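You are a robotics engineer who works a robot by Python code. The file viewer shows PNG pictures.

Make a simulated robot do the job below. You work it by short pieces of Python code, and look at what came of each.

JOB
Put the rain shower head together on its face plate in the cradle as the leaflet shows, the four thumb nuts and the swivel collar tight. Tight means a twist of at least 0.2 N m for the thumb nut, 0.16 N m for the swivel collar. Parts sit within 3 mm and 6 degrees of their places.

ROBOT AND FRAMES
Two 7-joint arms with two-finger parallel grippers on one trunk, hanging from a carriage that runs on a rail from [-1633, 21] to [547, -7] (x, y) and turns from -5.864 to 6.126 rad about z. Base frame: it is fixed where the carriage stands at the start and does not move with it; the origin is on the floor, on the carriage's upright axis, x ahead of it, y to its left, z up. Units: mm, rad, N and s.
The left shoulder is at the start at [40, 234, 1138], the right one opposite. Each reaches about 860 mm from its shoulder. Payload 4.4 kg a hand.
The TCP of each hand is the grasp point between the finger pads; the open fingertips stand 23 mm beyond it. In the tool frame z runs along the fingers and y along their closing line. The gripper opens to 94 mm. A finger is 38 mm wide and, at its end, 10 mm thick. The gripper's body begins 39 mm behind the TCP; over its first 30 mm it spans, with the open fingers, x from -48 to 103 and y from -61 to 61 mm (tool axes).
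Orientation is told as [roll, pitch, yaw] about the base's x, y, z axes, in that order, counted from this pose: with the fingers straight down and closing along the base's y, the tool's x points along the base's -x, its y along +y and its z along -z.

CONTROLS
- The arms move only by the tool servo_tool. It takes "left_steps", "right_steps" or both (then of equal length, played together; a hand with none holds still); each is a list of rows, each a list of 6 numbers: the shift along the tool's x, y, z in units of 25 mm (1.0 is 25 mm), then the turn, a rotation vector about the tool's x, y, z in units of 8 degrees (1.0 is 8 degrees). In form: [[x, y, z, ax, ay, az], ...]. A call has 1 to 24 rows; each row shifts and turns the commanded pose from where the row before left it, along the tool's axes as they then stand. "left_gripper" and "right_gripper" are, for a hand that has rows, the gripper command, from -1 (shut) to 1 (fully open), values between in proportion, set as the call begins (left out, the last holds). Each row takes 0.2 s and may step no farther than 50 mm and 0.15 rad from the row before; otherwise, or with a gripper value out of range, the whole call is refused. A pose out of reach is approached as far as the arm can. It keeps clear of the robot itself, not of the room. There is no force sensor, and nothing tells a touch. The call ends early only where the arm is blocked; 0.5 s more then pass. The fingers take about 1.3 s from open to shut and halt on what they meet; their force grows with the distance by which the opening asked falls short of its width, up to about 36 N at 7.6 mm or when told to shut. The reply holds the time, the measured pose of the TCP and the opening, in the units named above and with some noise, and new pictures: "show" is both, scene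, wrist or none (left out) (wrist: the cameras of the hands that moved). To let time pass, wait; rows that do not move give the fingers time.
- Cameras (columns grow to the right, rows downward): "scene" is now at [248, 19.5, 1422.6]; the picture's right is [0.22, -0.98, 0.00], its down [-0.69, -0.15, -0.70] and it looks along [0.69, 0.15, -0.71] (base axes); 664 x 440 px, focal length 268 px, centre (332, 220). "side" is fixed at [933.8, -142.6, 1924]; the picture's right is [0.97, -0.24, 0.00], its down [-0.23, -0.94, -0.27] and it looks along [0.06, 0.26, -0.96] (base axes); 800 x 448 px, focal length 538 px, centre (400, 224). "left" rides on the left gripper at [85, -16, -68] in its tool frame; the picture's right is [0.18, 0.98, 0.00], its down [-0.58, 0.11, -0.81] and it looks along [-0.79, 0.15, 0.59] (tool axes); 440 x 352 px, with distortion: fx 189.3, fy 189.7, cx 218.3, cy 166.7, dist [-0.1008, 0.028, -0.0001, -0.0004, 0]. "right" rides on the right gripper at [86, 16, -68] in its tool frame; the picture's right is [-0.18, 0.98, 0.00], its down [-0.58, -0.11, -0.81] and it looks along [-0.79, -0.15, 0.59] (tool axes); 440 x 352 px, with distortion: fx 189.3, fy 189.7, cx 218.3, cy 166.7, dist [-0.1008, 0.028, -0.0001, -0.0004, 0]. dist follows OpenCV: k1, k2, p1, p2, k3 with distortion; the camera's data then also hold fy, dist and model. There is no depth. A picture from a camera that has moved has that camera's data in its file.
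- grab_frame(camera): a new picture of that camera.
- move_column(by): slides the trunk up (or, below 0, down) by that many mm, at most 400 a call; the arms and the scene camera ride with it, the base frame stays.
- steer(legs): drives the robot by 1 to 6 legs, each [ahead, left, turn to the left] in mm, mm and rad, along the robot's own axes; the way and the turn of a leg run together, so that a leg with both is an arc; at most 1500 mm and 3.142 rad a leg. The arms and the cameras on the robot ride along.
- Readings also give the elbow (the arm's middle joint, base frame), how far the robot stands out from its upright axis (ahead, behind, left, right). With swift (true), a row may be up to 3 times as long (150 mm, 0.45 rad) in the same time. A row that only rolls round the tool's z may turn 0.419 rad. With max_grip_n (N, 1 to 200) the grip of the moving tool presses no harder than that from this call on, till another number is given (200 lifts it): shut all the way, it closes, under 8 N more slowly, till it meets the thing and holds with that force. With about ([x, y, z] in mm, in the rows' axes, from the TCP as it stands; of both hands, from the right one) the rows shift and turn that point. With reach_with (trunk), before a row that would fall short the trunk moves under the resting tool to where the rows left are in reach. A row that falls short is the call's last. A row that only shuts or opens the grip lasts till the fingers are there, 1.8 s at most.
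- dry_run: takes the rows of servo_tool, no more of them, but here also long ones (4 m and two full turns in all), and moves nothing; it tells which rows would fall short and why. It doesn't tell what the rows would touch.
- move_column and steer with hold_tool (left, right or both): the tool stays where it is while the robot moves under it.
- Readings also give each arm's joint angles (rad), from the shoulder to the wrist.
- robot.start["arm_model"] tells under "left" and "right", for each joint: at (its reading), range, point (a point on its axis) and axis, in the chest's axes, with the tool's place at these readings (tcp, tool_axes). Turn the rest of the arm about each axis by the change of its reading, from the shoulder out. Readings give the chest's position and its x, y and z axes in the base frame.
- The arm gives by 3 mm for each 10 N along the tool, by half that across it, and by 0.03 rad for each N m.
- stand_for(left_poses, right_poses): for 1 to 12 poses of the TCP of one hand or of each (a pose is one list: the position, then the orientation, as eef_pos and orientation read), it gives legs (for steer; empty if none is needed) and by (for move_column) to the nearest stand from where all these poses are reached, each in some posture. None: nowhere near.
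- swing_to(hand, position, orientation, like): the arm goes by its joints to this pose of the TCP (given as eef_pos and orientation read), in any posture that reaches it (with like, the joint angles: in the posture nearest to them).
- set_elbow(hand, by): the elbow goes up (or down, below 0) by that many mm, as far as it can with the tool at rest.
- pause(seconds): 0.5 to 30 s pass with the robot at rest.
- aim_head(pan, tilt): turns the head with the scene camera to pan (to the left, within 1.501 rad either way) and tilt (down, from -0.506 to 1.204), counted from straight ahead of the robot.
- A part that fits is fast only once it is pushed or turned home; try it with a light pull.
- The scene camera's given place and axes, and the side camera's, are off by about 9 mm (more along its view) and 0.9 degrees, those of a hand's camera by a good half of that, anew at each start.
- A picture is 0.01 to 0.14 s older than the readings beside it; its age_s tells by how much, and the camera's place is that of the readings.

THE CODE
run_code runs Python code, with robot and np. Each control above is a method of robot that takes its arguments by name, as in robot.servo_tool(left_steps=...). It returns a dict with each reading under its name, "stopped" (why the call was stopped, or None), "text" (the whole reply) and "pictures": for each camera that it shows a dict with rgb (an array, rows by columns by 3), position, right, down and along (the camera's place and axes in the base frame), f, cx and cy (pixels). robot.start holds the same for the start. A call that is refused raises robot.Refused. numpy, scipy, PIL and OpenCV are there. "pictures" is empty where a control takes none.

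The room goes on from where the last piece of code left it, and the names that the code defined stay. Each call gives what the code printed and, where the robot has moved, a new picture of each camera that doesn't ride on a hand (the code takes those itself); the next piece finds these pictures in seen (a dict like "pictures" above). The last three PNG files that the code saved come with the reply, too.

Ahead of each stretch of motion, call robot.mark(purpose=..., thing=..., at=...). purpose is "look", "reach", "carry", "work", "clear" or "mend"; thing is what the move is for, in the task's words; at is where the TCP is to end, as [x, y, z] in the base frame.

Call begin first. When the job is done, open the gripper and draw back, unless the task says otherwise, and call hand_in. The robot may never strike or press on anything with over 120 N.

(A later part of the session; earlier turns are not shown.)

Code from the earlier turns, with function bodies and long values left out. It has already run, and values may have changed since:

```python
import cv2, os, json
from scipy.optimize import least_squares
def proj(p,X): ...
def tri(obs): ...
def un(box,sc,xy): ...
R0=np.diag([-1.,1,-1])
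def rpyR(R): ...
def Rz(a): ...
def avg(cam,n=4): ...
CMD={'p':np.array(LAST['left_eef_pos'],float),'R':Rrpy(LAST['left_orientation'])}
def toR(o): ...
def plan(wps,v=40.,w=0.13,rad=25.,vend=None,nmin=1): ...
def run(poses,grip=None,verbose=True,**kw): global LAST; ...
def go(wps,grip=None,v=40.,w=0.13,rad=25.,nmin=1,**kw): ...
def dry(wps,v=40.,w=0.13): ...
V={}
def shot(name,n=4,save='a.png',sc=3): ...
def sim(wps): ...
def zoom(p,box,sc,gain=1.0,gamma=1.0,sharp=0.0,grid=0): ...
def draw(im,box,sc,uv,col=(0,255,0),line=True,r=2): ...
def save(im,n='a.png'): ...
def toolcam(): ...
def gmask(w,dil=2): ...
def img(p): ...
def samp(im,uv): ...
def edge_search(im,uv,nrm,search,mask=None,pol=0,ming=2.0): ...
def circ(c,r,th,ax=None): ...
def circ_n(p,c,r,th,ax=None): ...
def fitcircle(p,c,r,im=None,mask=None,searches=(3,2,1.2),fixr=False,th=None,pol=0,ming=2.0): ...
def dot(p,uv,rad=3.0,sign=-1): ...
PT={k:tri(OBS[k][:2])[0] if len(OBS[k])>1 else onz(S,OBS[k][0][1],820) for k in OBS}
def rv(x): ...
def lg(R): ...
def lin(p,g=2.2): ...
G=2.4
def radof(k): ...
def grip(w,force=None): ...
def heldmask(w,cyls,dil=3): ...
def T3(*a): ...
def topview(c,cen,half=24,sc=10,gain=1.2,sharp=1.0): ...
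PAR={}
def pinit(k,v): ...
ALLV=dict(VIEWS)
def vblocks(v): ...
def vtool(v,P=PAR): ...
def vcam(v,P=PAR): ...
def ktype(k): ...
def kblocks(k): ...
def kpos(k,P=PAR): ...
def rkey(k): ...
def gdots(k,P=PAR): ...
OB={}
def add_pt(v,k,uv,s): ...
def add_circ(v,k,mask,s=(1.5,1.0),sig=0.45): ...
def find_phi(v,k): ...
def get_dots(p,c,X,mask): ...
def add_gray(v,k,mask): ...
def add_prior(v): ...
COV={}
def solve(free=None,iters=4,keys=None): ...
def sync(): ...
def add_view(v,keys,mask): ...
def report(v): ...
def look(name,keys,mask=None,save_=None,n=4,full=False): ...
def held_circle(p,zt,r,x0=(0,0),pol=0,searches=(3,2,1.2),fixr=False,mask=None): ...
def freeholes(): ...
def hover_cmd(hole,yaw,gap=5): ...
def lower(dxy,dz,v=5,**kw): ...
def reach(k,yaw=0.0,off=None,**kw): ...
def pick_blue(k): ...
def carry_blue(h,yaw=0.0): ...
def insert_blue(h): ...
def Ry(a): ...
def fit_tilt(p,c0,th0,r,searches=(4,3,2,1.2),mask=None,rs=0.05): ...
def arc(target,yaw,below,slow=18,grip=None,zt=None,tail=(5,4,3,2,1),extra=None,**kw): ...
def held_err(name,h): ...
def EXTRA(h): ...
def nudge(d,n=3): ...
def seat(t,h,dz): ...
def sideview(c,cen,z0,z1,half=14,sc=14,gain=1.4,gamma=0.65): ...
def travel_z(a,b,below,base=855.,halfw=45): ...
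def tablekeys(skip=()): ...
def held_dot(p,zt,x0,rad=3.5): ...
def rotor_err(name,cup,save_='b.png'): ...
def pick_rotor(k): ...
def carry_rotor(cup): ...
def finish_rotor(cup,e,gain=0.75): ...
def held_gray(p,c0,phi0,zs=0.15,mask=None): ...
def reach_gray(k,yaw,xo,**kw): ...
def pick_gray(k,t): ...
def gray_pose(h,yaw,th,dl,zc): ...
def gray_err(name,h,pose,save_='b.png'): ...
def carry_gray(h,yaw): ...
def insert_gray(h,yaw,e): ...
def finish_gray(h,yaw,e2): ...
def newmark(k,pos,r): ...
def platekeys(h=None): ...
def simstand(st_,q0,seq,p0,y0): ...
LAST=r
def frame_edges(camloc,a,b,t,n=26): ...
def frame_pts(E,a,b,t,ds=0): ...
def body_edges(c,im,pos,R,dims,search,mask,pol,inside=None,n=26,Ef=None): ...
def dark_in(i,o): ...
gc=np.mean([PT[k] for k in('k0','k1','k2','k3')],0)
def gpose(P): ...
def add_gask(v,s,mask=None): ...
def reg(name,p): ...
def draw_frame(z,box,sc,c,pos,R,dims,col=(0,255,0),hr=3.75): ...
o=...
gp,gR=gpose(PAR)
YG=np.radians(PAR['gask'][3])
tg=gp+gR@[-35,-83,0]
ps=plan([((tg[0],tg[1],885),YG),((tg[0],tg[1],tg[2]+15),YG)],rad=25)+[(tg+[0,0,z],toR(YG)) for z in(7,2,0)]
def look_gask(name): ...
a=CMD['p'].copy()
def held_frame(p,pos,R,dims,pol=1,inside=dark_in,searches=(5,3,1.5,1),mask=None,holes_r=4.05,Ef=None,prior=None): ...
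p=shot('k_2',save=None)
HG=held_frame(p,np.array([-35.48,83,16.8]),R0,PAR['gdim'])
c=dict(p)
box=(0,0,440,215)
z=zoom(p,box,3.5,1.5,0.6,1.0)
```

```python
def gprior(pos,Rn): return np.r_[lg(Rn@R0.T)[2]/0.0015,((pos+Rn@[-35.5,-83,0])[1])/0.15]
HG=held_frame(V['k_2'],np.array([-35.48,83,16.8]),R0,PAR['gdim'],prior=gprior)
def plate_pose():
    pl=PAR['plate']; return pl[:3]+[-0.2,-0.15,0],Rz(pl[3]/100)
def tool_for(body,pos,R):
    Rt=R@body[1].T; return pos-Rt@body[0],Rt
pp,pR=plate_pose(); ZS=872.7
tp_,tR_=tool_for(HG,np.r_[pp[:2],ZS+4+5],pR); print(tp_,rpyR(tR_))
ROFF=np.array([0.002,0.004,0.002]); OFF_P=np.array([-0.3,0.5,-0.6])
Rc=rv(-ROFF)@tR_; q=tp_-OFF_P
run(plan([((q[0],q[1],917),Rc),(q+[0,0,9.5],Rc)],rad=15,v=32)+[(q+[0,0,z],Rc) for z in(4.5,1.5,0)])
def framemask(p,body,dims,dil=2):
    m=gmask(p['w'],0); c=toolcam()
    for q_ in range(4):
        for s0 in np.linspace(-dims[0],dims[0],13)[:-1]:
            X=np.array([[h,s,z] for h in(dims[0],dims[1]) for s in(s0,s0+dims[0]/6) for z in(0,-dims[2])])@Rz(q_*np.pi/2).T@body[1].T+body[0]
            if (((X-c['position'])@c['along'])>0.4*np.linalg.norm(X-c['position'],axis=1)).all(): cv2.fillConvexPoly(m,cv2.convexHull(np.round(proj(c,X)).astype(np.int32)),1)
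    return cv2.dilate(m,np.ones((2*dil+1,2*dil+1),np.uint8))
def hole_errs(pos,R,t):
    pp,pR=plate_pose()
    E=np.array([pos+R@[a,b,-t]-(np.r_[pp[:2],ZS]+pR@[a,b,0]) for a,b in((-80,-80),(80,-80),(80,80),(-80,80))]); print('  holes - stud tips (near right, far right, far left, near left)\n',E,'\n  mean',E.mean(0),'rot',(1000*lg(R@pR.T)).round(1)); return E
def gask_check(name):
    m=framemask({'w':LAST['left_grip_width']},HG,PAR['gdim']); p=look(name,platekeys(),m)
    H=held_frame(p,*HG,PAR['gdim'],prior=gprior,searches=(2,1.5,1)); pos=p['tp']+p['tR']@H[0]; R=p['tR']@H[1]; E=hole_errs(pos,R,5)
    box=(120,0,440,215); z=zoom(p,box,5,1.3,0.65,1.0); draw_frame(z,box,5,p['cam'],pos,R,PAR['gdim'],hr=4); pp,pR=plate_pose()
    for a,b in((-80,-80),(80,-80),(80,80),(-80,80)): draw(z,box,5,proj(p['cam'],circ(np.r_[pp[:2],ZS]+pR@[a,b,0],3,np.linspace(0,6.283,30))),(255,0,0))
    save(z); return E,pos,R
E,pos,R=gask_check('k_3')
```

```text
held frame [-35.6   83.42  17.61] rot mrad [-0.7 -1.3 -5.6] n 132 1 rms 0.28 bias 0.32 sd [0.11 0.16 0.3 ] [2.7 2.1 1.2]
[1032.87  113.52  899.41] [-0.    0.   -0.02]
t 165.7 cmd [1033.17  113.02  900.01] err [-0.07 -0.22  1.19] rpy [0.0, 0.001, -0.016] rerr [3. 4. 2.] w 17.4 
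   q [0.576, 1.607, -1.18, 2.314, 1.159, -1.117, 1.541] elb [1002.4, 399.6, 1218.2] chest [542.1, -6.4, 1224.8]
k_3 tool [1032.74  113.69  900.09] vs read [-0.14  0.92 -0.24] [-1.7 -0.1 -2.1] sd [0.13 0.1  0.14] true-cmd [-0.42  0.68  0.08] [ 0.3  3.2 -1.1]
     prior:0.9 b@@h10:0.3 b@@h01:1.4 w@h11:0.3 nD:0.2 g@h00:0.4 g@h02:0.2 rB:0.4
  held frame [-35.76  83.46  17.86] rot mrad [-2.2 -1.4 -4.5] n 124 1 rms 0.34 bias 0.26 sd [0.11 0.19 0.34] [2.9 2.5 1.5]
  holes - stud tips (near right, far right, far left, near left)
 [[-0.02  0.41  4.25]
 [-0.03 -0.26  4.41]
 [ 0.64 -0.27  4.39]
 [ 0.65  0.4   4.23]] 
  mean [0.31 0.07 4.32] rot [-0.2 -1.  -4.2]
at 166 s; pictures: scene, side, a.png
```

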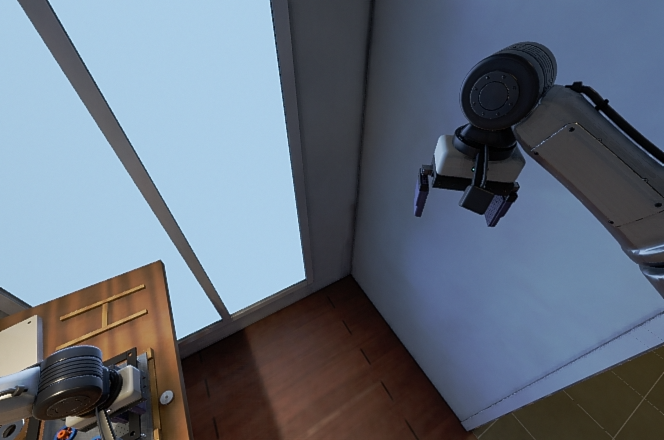

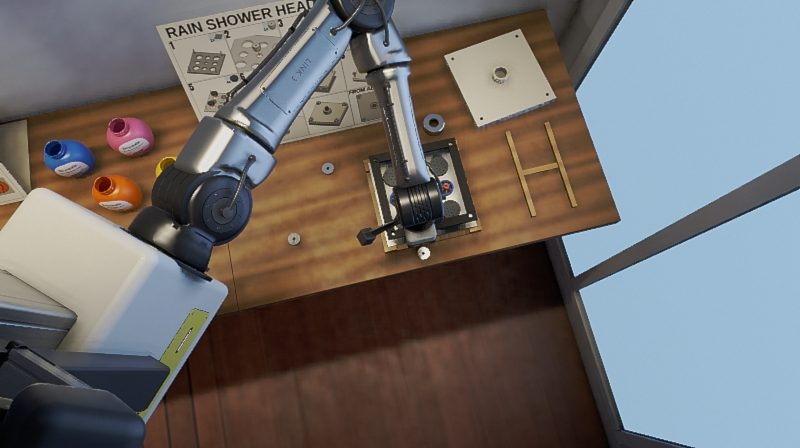

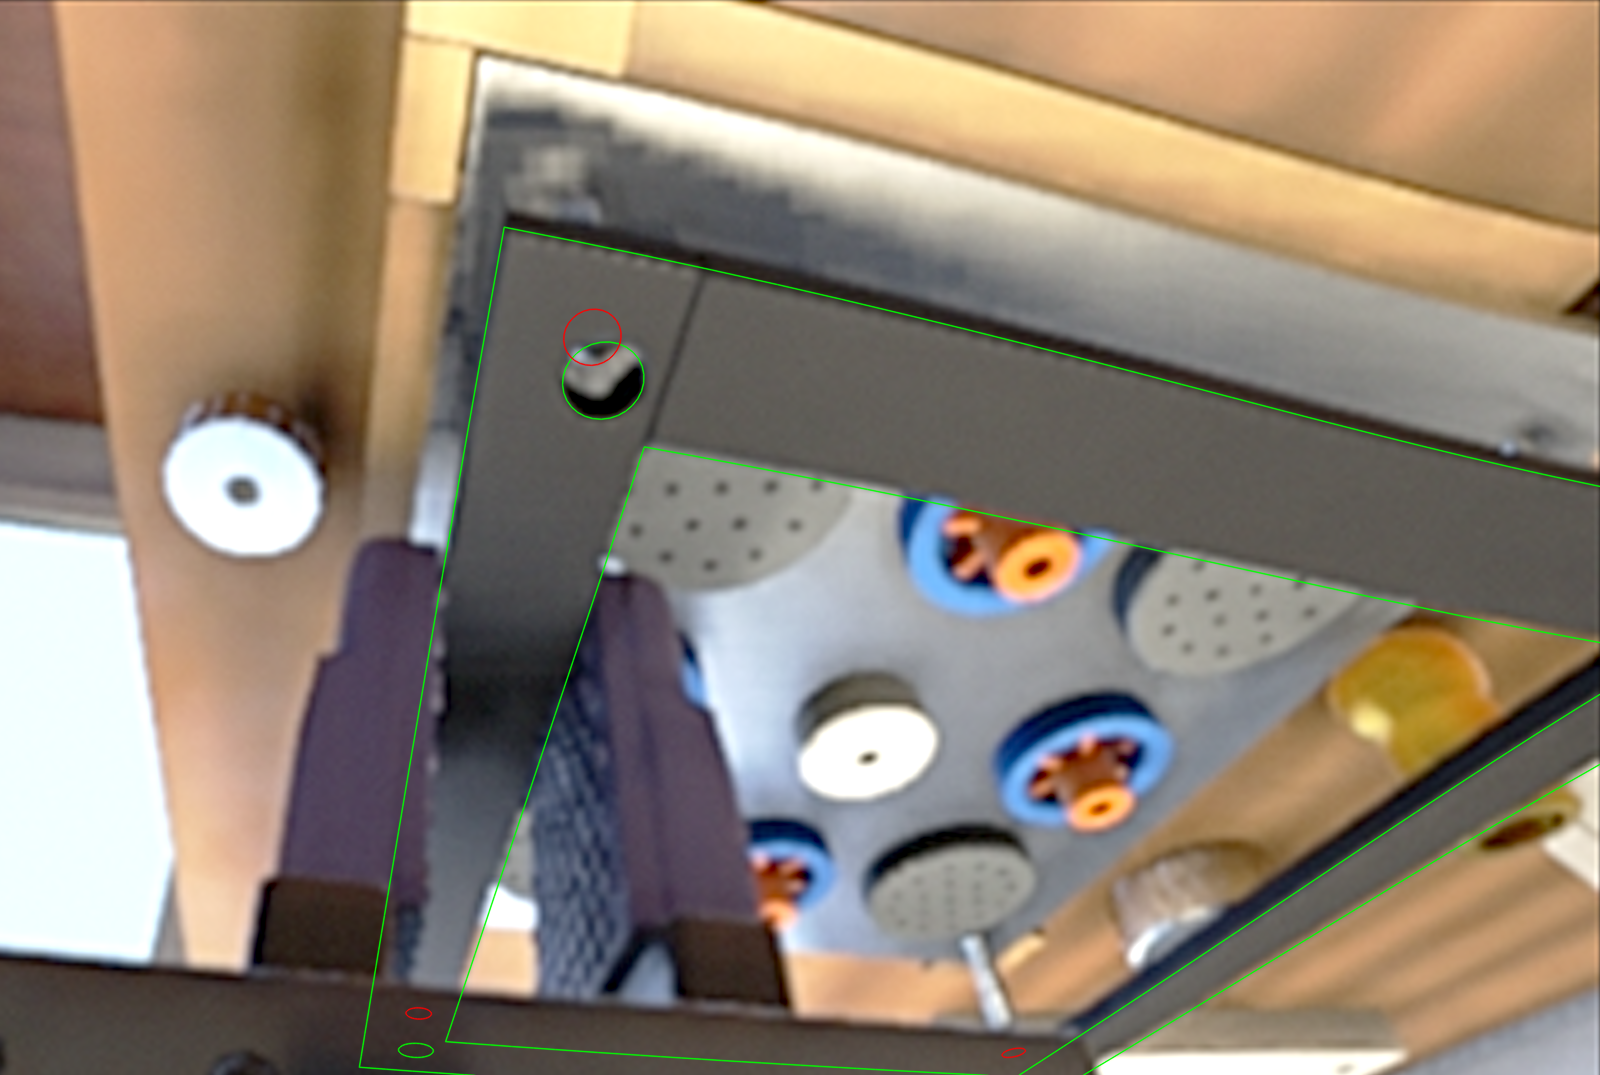

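```python
def side_fit(pos,R,dims,pol,inside,n=6,Ef=None):
    q=avg('side',n); c=vcam('side'); c['rgb']=q['rgb']; c['f32']=q['f32']; im=lin(c,G); x=np.zeros(4)
    for s in(1.5,1,0.8):
        E,e,n_,g=body_edges(c,im,pos+np.r_[x[:2],0],Rz(x[2]/100)@R,dims,s,None,pol,inside,n=50,Ef=Ef)
        o=least_squares(lambda x:np.r_[(((proj(c,pos+np.r_[x[:2],0]+frame_pts(E,*dims)[0]@(Rz(x[2]/100)@R).T)-e)*n_).sum(1)-x[3])/0.25,x[3]/0.2],x,loss='cauchy'); x=o.x
    print('  side camera: shift',x[:2],'turn mrad %.1f bias %.2f n %d'%(10*x[2],x[3],len(E)),'sd',np.sqrt(np.diag(np.linalg.inv(o.jac.T@o.jac)))*[1,1,10,1])
    box=(350,120,500,270); z=zoom(c,box,7,1.2,0.7); draw(z,box,7,e,(255,0,0),line=False,r=1); draw_frame(z,box,7,c,pos+np.r_[x[:2],0],Rz(x[2]/100)@R,dims,hr=4); save(z,'b.png'); return x
x=side_fit(pos,R,PAR['gdim'],1,lambda i,o:(i.max(1)<90)&(o.max(1)>i.max(1)+35))
```

```text
side camera: shift [-0.45 -0.21] turn mrad -0.5 bias 0.17 n 227 sd [0.05 0.12 1.05 0.02]
at 166 s; pictures: b.png
```

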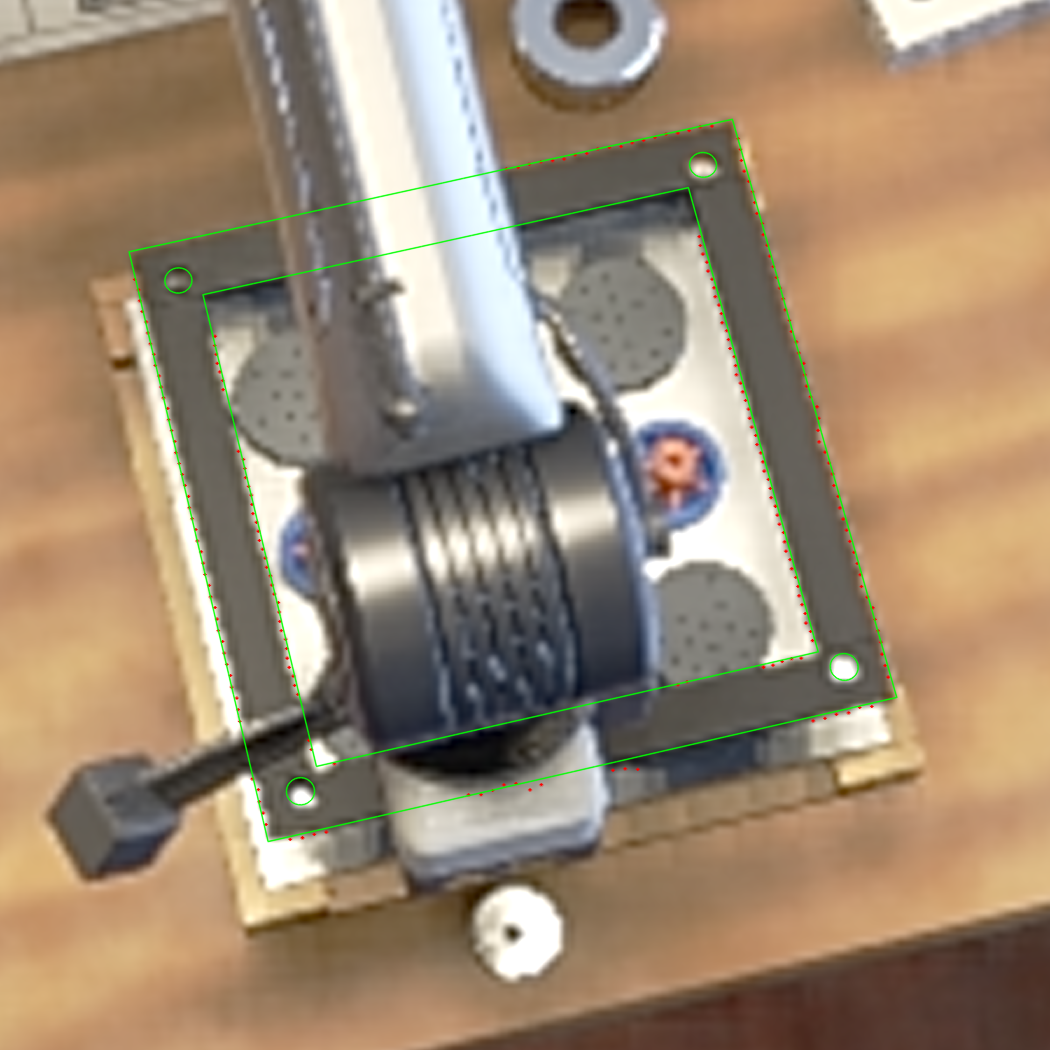

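```python
def body_nudge(cen,d,rot,fr=(.3,.6,.85,1)):
    a=CMD['p'].copy(); Ra=CMD['R'].copy(); d=np.array(d,float); ps=[]
    for t in fr:
        u=min(1,2.5*t); Q=rv(np.array(rot)*u); ps.append((cen+Q@(a-cen)+d*[u,u,t],Q@Ra))
    return run(ps)
body_nudge(pos,[-0.1,0,-8.7],[0,0,0.004],fr=(.2,.45,.7,.9,1))
E,pos,R=gask_check('k_4')
```

```text
t 166.7 cmd [1033.4   112.87  891.31] err [-0.7   0.53  0.99] rpy [0.0, 0.001, -0.014] rerr [3. 4. 0.] w 17.4 
   q [0.564, 1.593, -1.189, 2.302, 1.136, -1.107, 1.548] elb [1002.4, 397.9, 1212.0] chest [542.0, -6.4, 1224.8]
k_4 tool [1032.59  113.78  891.56] vs read [ 0.3   0.35 -0.63] [ 0.1 -0.8 -1.5] sd [0.12 0.07 0.12] true-cmd [-0.81  0.91  0.25] [ 2.5  3.1 -3.1]
     prior:0.6 b@@h10:0.4 b@@h01:0.9 w@h11:0.2 nD:0.2 g@h00:0.5 g@h02:0.3 rB:1.0
  held frame [-35.83  83.5   18.09] rot mrad [-4.9 -1.6 -6.4] n 134 1 rms 0.31 bias 0.26 sd [0.1  0.15 0.3 ] [2.7 2.3 1.3]
  holes - stud tips (near right, far right, far left, near left)
 [[ 0.05  0.36 -4.73]
 [ 0.05  0.31 -4.52]
 [ 0.1   0.31 -3.76]
 [ 0.1   0.36 -3.97]] 
  mean [ 0.07  0.34 -4.24] rot [ 4.7 -1.4 -0.3]
at 167 s; pictures: scene, side, a.png
```

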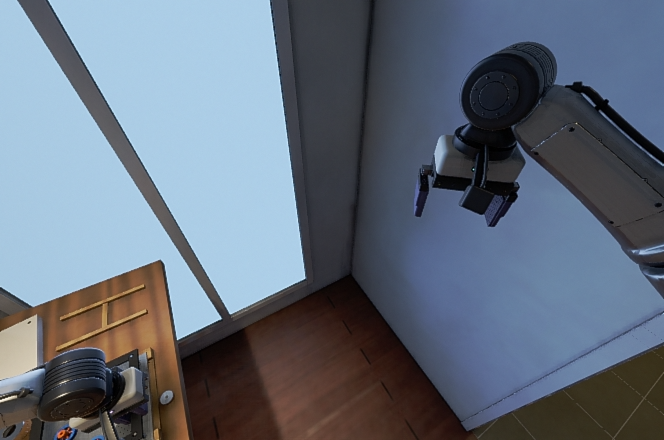

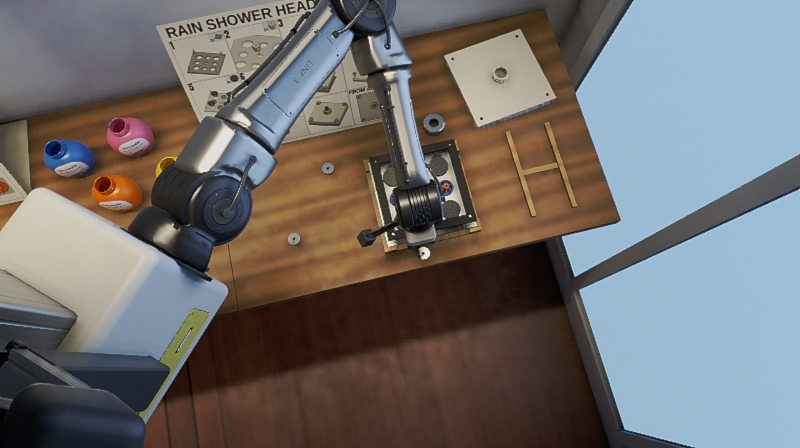

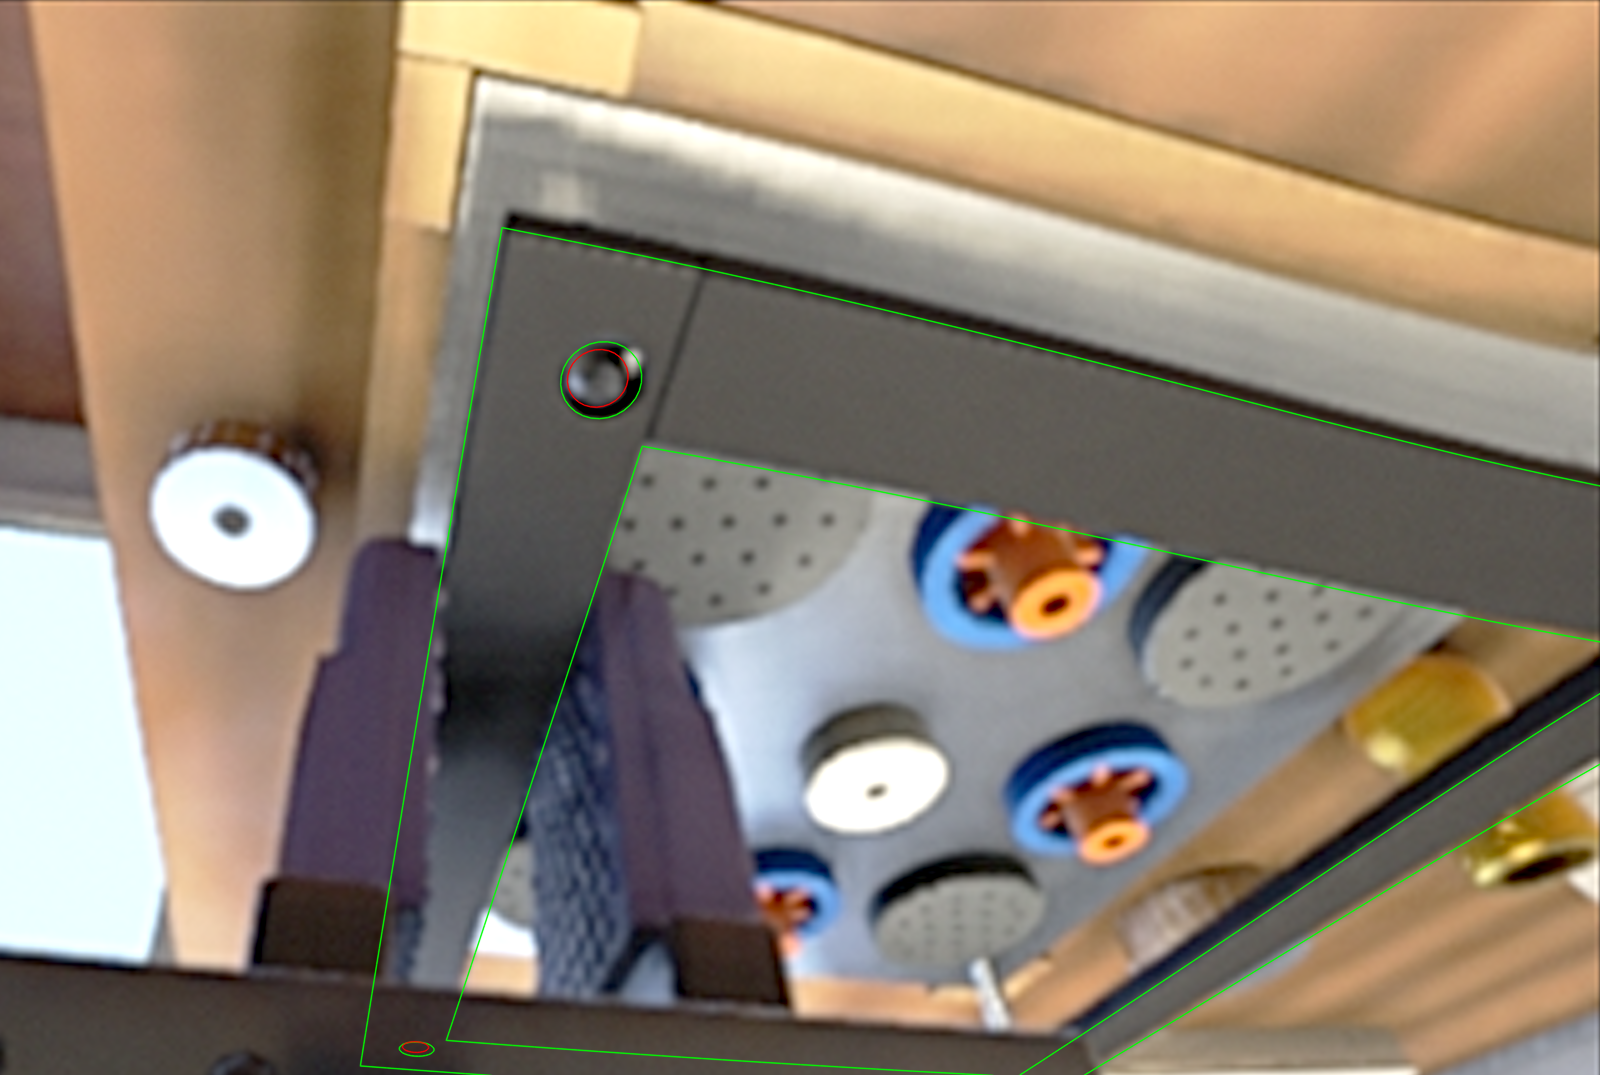

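```python
cen=pos+R@[-35,-83,-2.5]; a=CMD['p'].copy(); Ra=CMD['R'].copy(); ps=[]
for t in(.2,.45,.68,.86,.96,1):
    Q=rv(np.array([-0.062,0,0])*max(0,(t-0.2)/0.8)); ps.append((cen+Q@(a-cen)+[0,-0.15,-19.0*t],Q@Ra))
run(ps)
robot.mark(purpose='clear',thing='gasket',at=[1033,114,915])
grip(27)
m=gmask(27); p=look('k_5',platekeys(),m); pp,pR=plate_pose()
H=held_frame(p,p['tR'].T@(pp+[0,0,5.4]-p['tp']),p['tR'].T@pR,PAR['gdim'],searches=(3,2,1)); pos=p['tp']+p['tR']@H[0]; R=p['tR']@H[1]; print(pos-pp,1000*lg(R@pR.T))
box=(120,0,440,215); z=zoom(p,box,5,1.3,0.65,1.0); draw_frame(z,box,5,p['cam'],pp+[0,0,5.4],pR,PAR['gdim'],hr=4); save(z)
```

```text
t 168.2 cmd [1033.4   114.01  872.34] err [-1.2   1.09  0.56] rpy [-0.056, 0.001, -0.013] rerr [9. 5. 1.] w 17.4 
   q [0.529, 1.592, -1.22, 2.271, 1.096, -0.991, 1.546] elb [1000.6, 397.3, 1210.1] chest [542.1, -6.4, 1224.8]
t 169.0 cmd [1033.4   114.01  872.34] err [-1.2   1.09  0.56] rpy [-0.056, 0.001, -0.013] rerr [9. 5. 1.] w 27.1 
   q [0.529, 1.592, -1.22, 2.271, 1.096, -0.99, 1.545] elb [1000.6, 397.3, 1210.1] chest [542.1, -6.4, 1224.8]
k_5 tool [1032.66  115.28  872.87] vs read [ 0.35  0.04 -0.46] [-2.3 -0.9 -2.4] sd [0.1  0.07 0.11] true-cmd [-0.74  1.27  0.52] [ 4.9  2.7 -2.5]
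     prior:1.0 b@@h10:0.5 b@@h01:0.7 w@h11:0.3 nD:0.2 g@h22:0.8 g@h00:0.4 g@h02:0.2
  held frame [-35.87  83.04  26.14] rot mrad [-70.5   0.8  -8.1] n 143 1 rms 0.32 bias 0.12 sd [0.13 0.12 0.38] [3.4 3.1 1.3]
[ 0.11 -0.33  4.79] [10.77 -0.01  2.18]
at 169 s; pictures: scene, side, a.png
```

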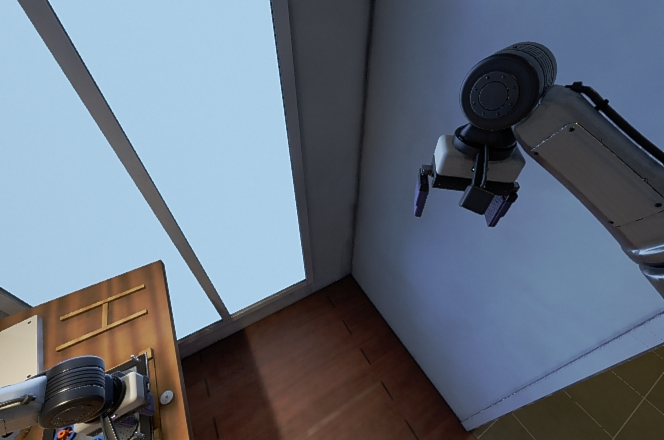

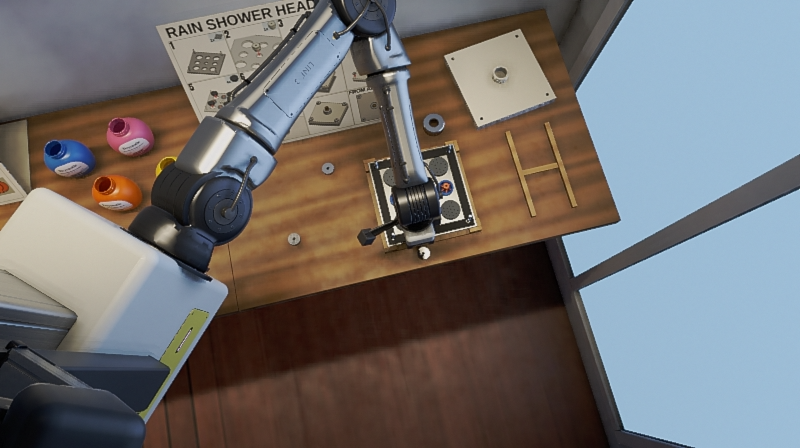

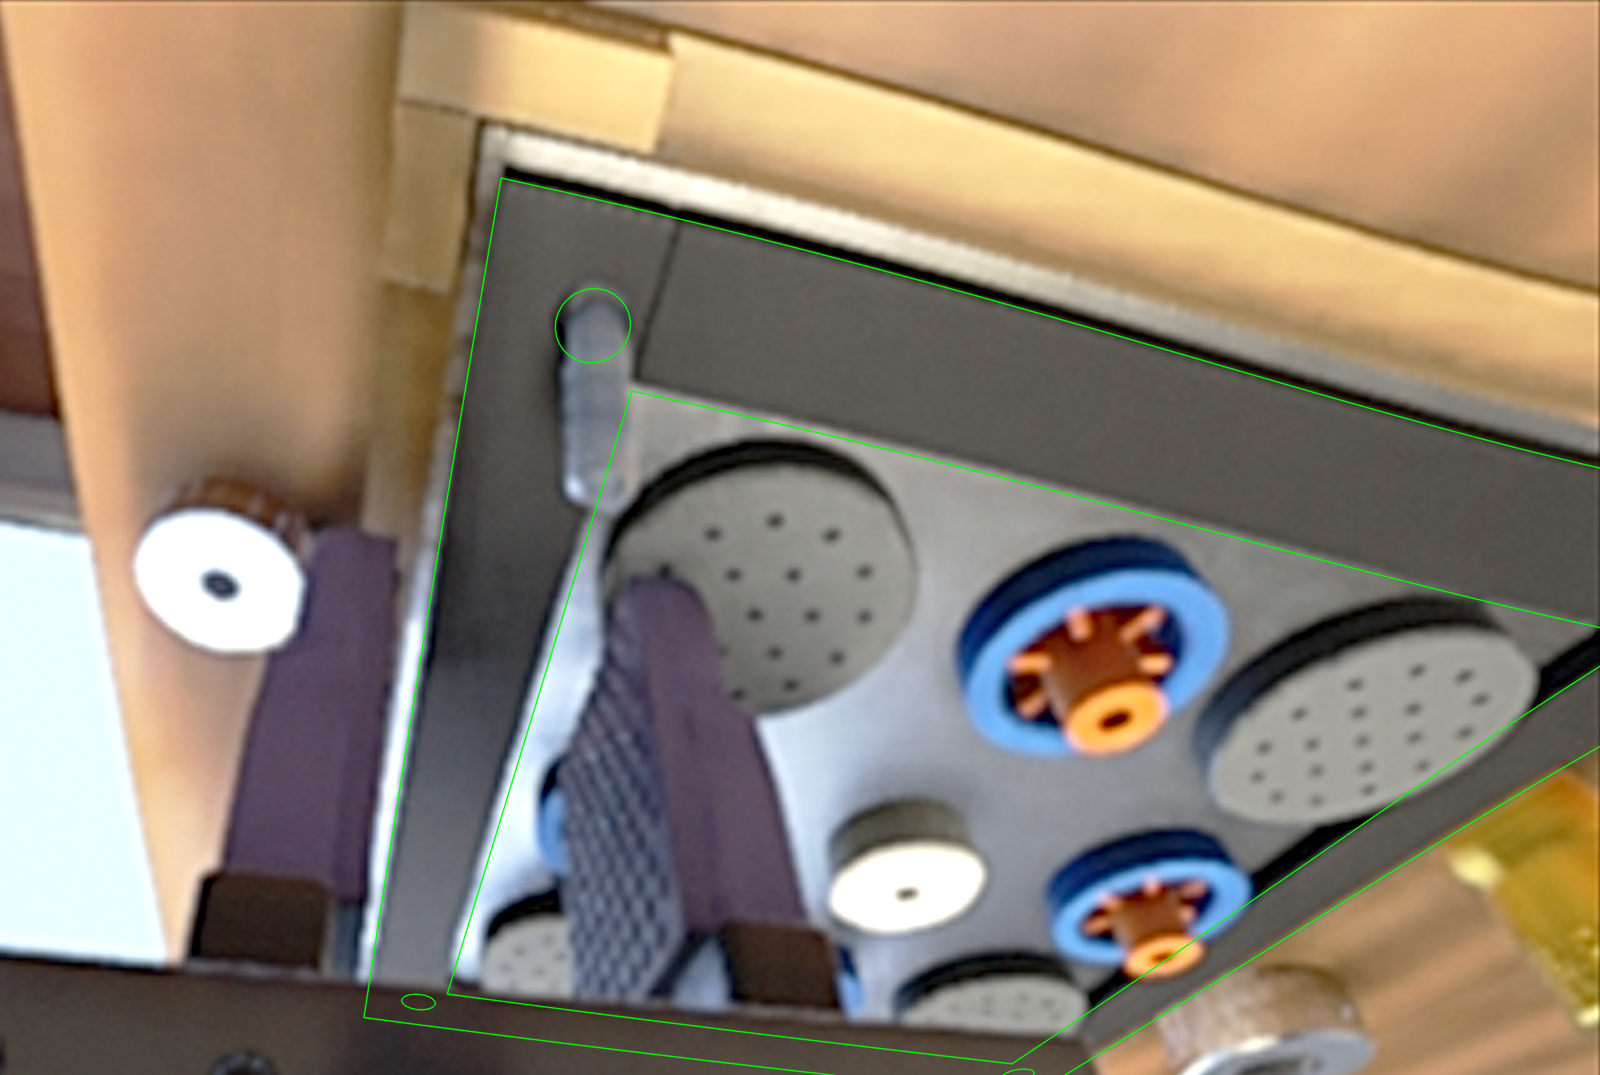

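```python
import inspect
ps=avg('side',8); pc=avg('scene',8)
c=vcam('side'); u=proj(c,[1311.5,423,838])[0]; print(u)
save(zoom(ps,(int(u[0])-70,int(u[1])-60,int(u[0])+70,int(u[1])+60),7,sharp=1,grid=10),'a.png')
save(zoom(pc,(0,0,664,440),2),'b.png')
c=vcam('k_0'); u=proj(c,[1311.5,423,838])[0]; print(u)
save(zoom(V['k_0'],(0,0,440,352),3),'c.png')
```

```text
[499.44  75.99]
[324.45 184.41]
at 169 s; pictures: a.png, b.png, c.png
```

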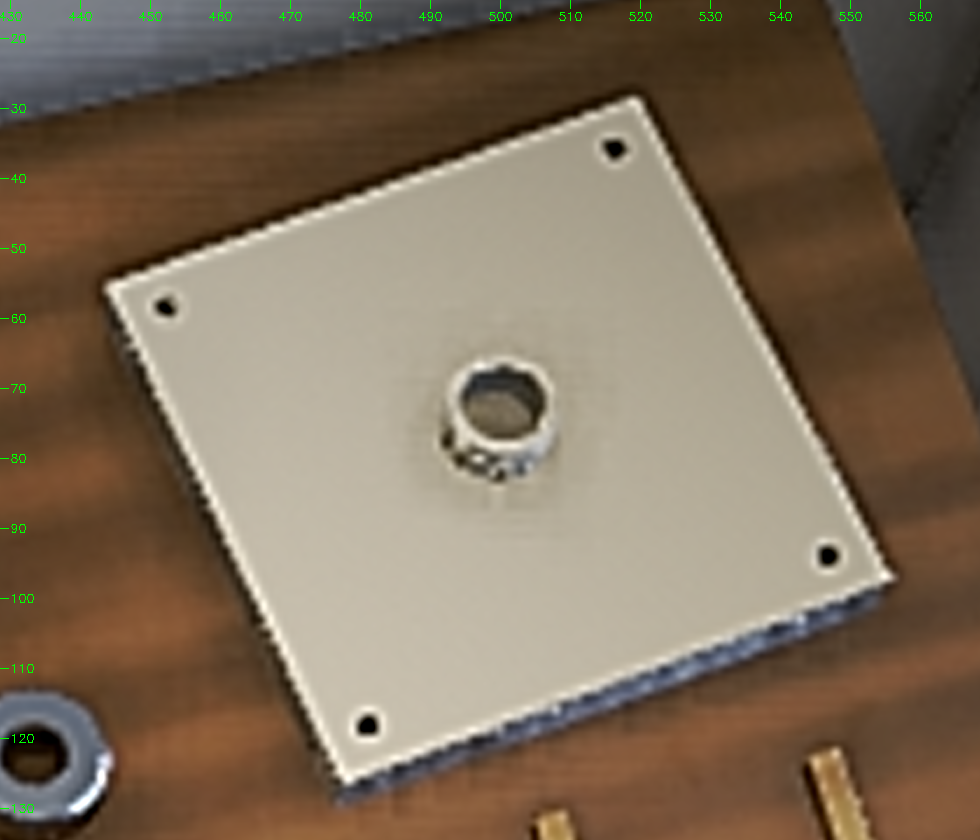

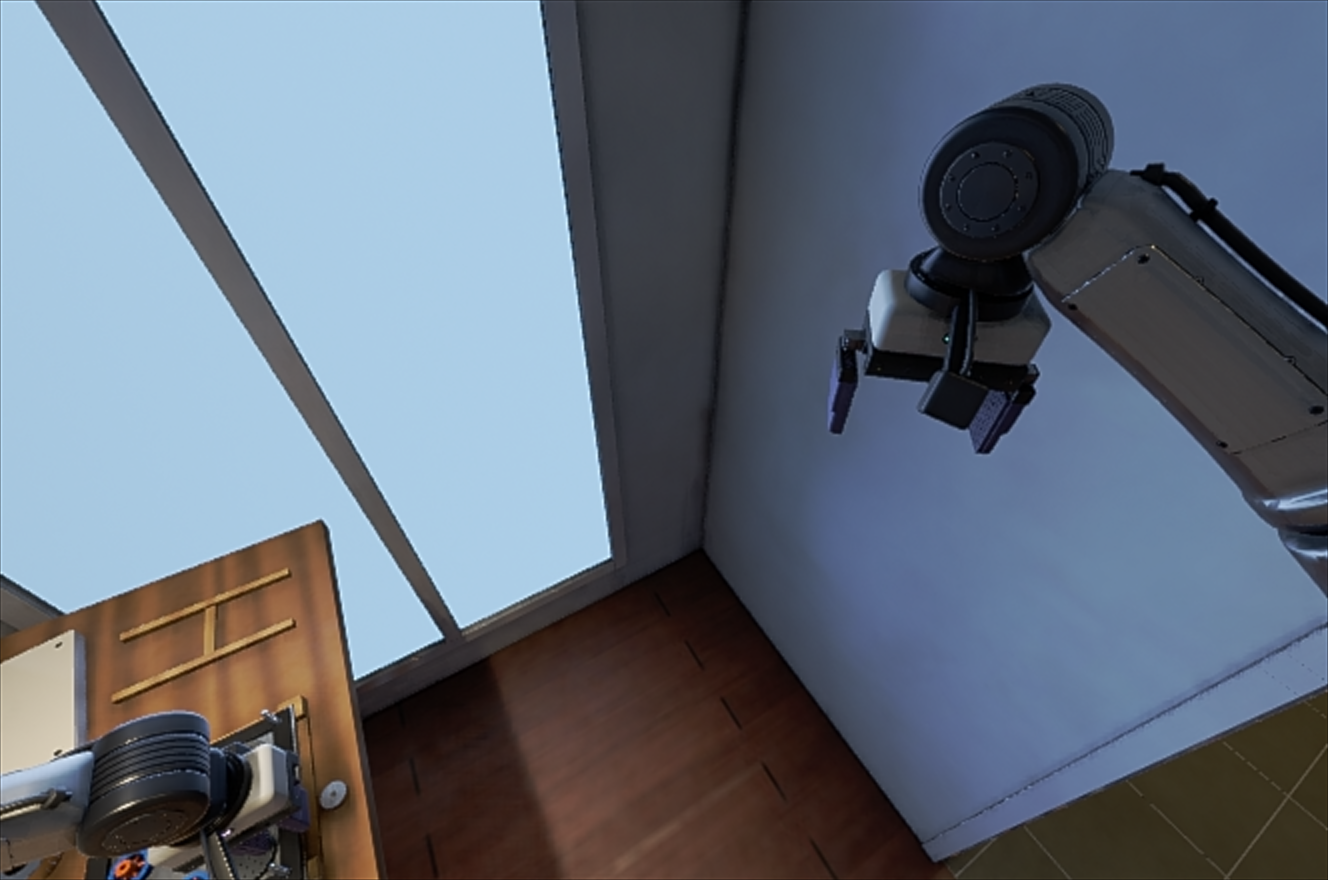

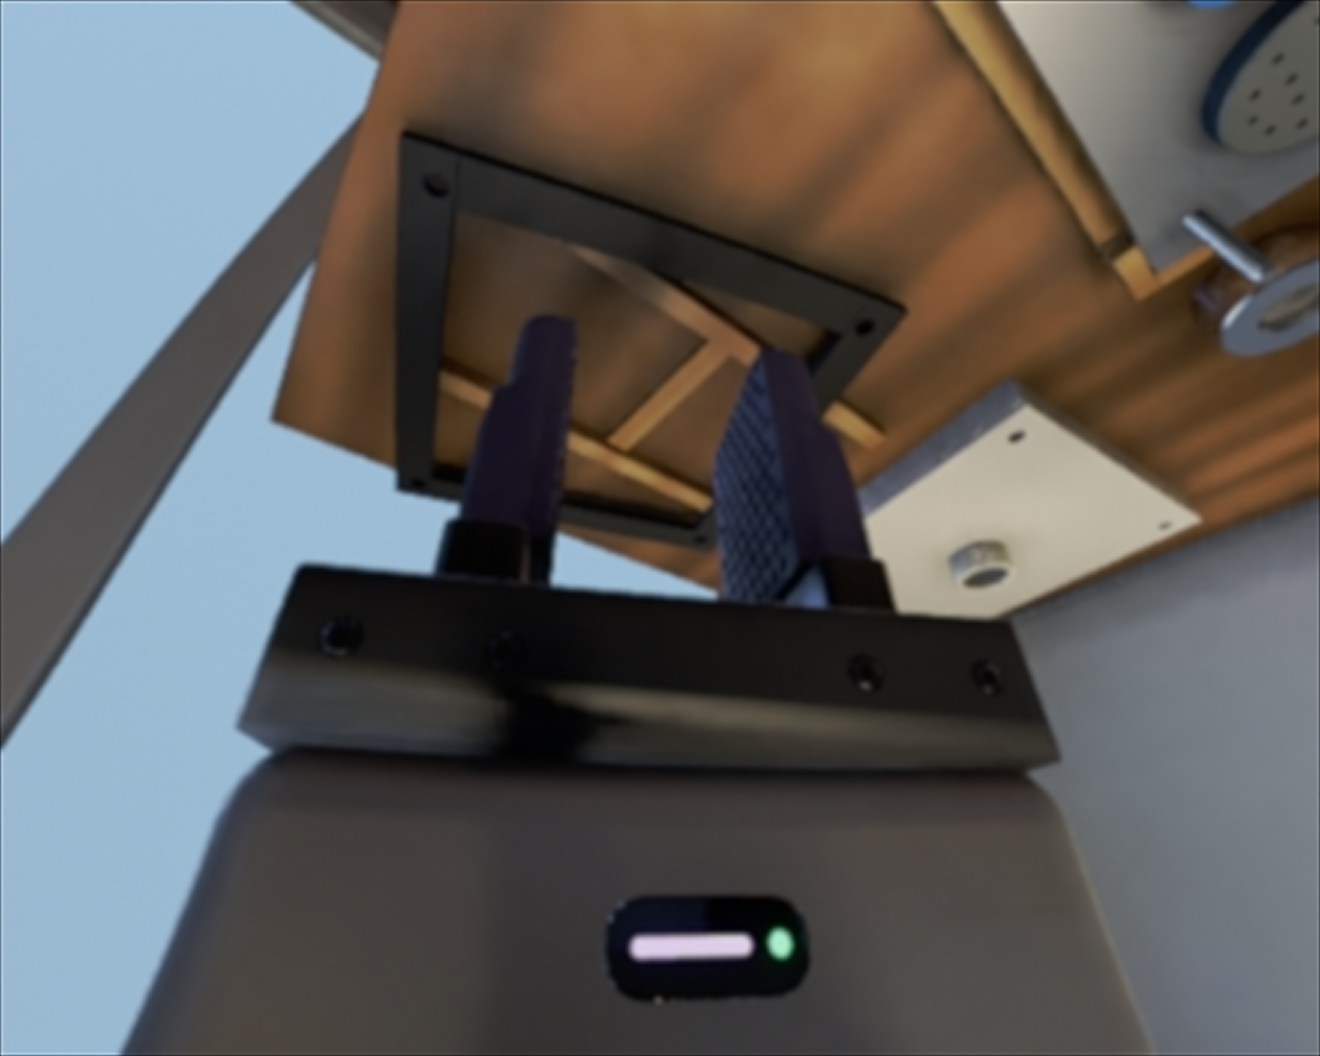

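```python
print(list(ALLV.keys()))
cS=vcam('side'); cS['rgb']=ps['rgb']; cS['f32']=ps['f32']
box=(305,168,350,205); z=zoom(V['k_0'],box,22,sharp=1,grid=5); save(z,'a.png')
c=vcam('scene1'); u=proj(c,[1311.5,423,838])[0]; print(u)
save(zoom(ALLV['scene1'],(int(u[0])-45,int(u[1])-35,int(u[0])+45,int(u[1])+35),11,sharp=1,grid=10),'b.png')
save(zoom(ps,(485,60,515,90),30,sharp=0.5,grid=5),'c.png')
```

```text
['side', 'scene0', 'left0', 'right0', 'scene1', 'left1', 'v1', 'v2', 'v3', 'w0', 'w1', 'w2', 'w3', 'w6', 'bC0', 'bC1', 'bC2', 'bC3', 'bC4', 'bD0', 'bD1', 'bD2', 'bD3', 'bD4', 'bA0', 'bA1', 'bA2', 'bA3', 'bA3b', 'bA4', 'bB0', 'bB1', 'bB2', 'bB2b', 'bB2c', 'bB3', 'bB3b', 'bB4', 'oD0', 'oD1', 'oD2', 'oD3', 'oD4', 'oD5', 'oC0', 'oC2', 'oC4', 'oC5', 'oA0', 'oA2', 'oA4', 'oA5', 'oB0', 'oB2', 'oB4', 'oB5', 'gC0', 'gC2', 'gC3', 'gC4', 'gB0', 'gB2', 'gB3', 'gB4', 'gD0', 'gD2', 'gD3', 'gD4', 'gA0', 'gA2', 'gA3', 'gA4', 'k_0', 'k_1', 'k_3', 'k_4', 'k_5']
[ 36.96 276.64]
at 169 s; pictures: a.png, b.png, c.png
```

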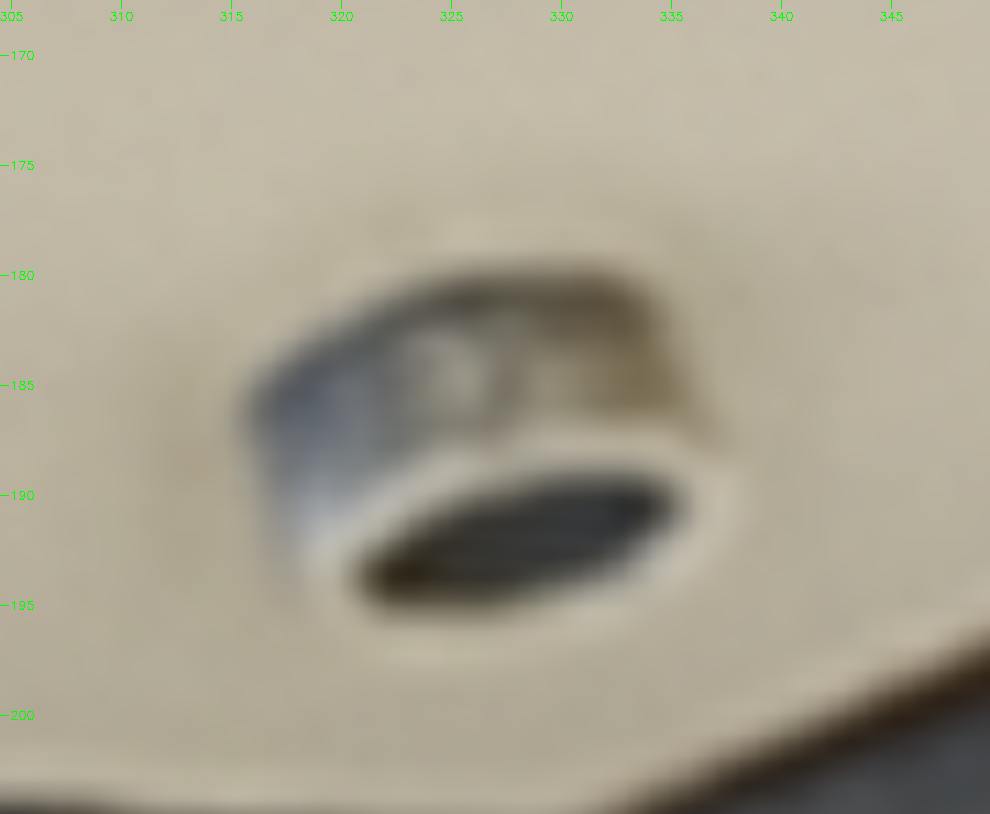

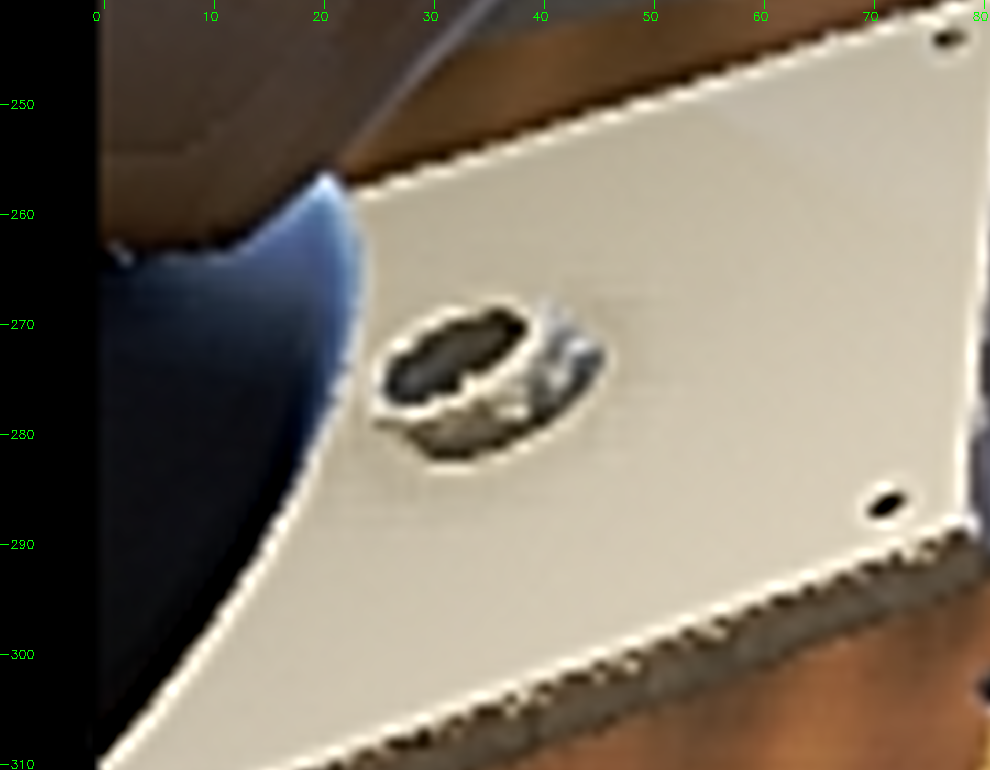

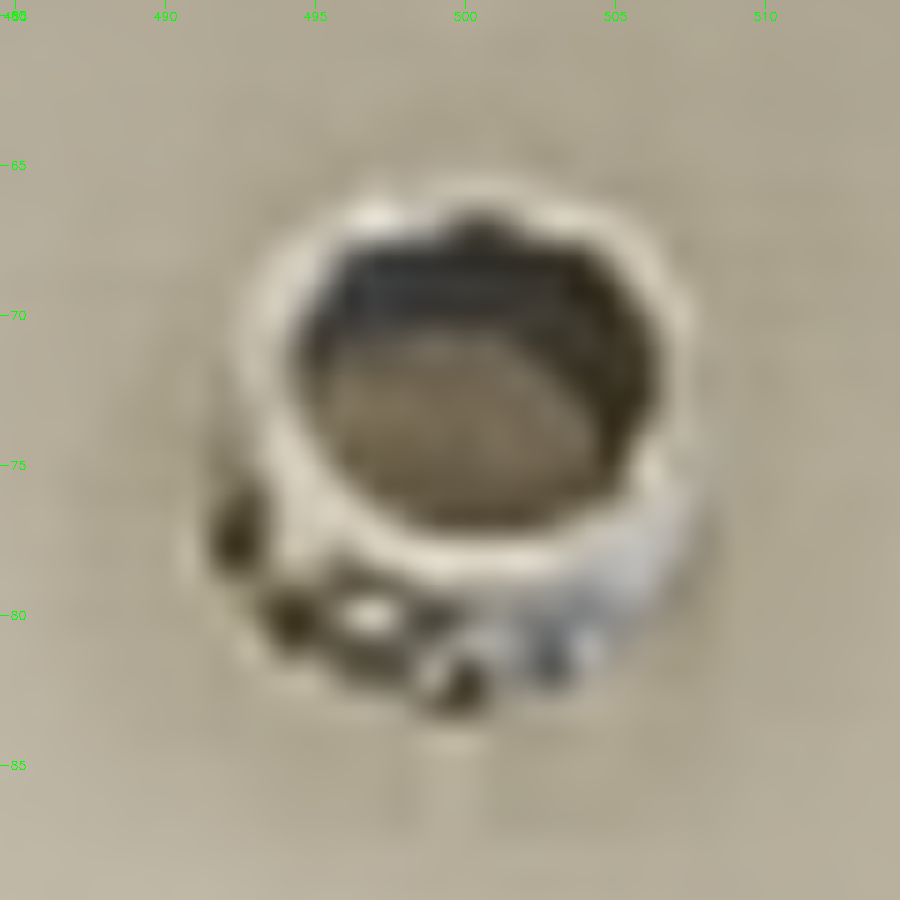

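```python
ck=vcam('k_0'); c1=vcam('scene1')
obs={'side':{'c3':(452,58.3),'c2':(516.3,35.7),'c1':(546.7,94),'c0':(481,118)},'scene1':{'c1':(76.5,244),'c0':(71,286.3)},'k_0':{'c0':(338.5,145.3),'c3':(388,174.7)}}
cams={'side':cS,'scene1':c1,'k_0':ck}
sg={'c0':(-80,-80),'c1':(80,-80),'c2':(80,80),'c3':(-80,80)}
D=[]
for v in obs:
    for k,uv in obs[v].items():
        D.append((v,k,dot(cams[v],uv,2.5)))
def f(x): return np.concatenate([proj(cams[v],x[:3]+Rz(x[3])@np.r_[sg[k],0])[0]-uv for v,k,uv in D])
o=least_squares(f,[1311.5,423,838,0.13]); print(o.x,np.degrees(o.x[3]),o.fun.reshape(-1,2))
cov0=o.x
print(tri([(cS,(500.3,72.2)),(c1,(31.8,272.9)),(ck,(328,192.4))]))
for v in cams:
    for z in(850,852,854,856):
        o=fitcircle(cams[v],[cov0[0],cov0[1],z],13,im=lin(cams[v],G),searches=(2,1.2,1),pol=1,ming=0.5)
        print(v,z,o['c']-np.r_[cov0[:2],0],round(o['r'],2),round(o['rms'],2))
for v in cams:
    c=cams[v]; d=c['position'][:2]-cov0[:2]; a0=np.arctan2(d[1],d[0])
    o=fitcircle(c,cov0[:3],17,im=lin(c,G),searches=(2,1.2,1),pol=1,ming=0.5,th=a0+np.linspace(-1.4,1.4,30)); print('base',v,o['c']-np.r_[cov0[:2],0],o['r'],o['rms'])
```

```text
[1310.34  422.34  839.22    0.13] 7.64445385986319 [[ 0.26  0.21]
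 [ 0.03 -0.03]
 [-0.04 -0.08]
 [ 0.03  0.07]
 [-0.21  0.11]
 [ 0.1  -0.04]
 [ 0.24  0.06]
 [-0.13 -0.06]]
(array([1310.05,  421.86,  856.23]), [0.2, 0.1, 0.1])
side 850 [  2.04   3.19 850.  ] 13.62 0.11
side 852 [  1.35   2.12 852.  ] 13.59 0.11
side 854 [  0.65   1.05 854.  ] 13.57 0.11
side 856 [ -0.04  -0.02 856.  ] 13.54 0.11
scene1 850 [  6.93   5.51 850.  ] 13.09 0.19
scene1 852 [  4.66   3.57 852.  ] 13.04 0.19
scene1 854 [  2.38   1.63 854.  ] 13.0 0.19
scene1 856 [  0.11  -0.31 856.  ] 12.95 0.19
k_0 850 [  4.29  12.74 850.  ] 13.45 0.06
k_0 852 [  2.83   8.46 852.  ] 13.29 0.06
k_0 854 [  1.37   4.18 854.  ] 13.13 0.06
k_0 856 [ -0.08  -0.1  856.  ] 12.97 0.06
base side [  0.49  -0.05 839.22] 18.14810128474784 0.1514351925100003
base scene1 [  0.81   0.43 839.22] 18.08775048733844 0.04629808887820113
base k_0 [ -0.33  -0.88 839.22] 17.29234131684891 0.07039284400625943
at 169 s; pictures: none, as the robot has not moved
```

```python
COVP=cov0[:3].copy(); COVY=cov0[3]
tgt=np.array([COVP[0]+0.5,COVP[1]-0.8,886.5])
a=CMD['p']
wps=[((a[0],a[1],918),None),((1150,245,922),0.06),((tgt[0],tgt[1],918),COVY),((tgt[0],tgt[1],tgt[2]+6),COVY)]
sim(wps); dry(wps)
ps_=plan(wps,rad=22)+[(tgt+[0,0,z],toR(COVY)) for z in(3,1,0)]
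print(len(ps_)); print(np.array([p for p,_ in ps_]).round())
```

```text
q end [ 0.64  1.5  -1.22  0.82  1.95 -1.12  0.1 ] elbow end [1014.  382. 1186.] max y 427.0 min margin [1.7  0.75 1.32 0.2  0.91 0.87 1.47]
every row is in reach
17
[[1033.  114.  888.]
 [1038.  119.  913.]
 [1061.  145.  919.]
 [1088.  175.  920.]
 [1114.  205.  921.]
 [1141.  234.  922.]
 [1167.  264.  922.]
 [1194.  293.  921.]
 [1221.  323.  920.]
 [1248.  352.  920.]
 [1274.  382.  919.]
 [1300.  410.  917.]
 [1311.  421.  906.]
 [1311.  422.  892.]
 [1311.  422.  890.]
 [1311.  422.  888.]
 [1311.  422.  886.]]
at 169 s; pictures: scene, side
```

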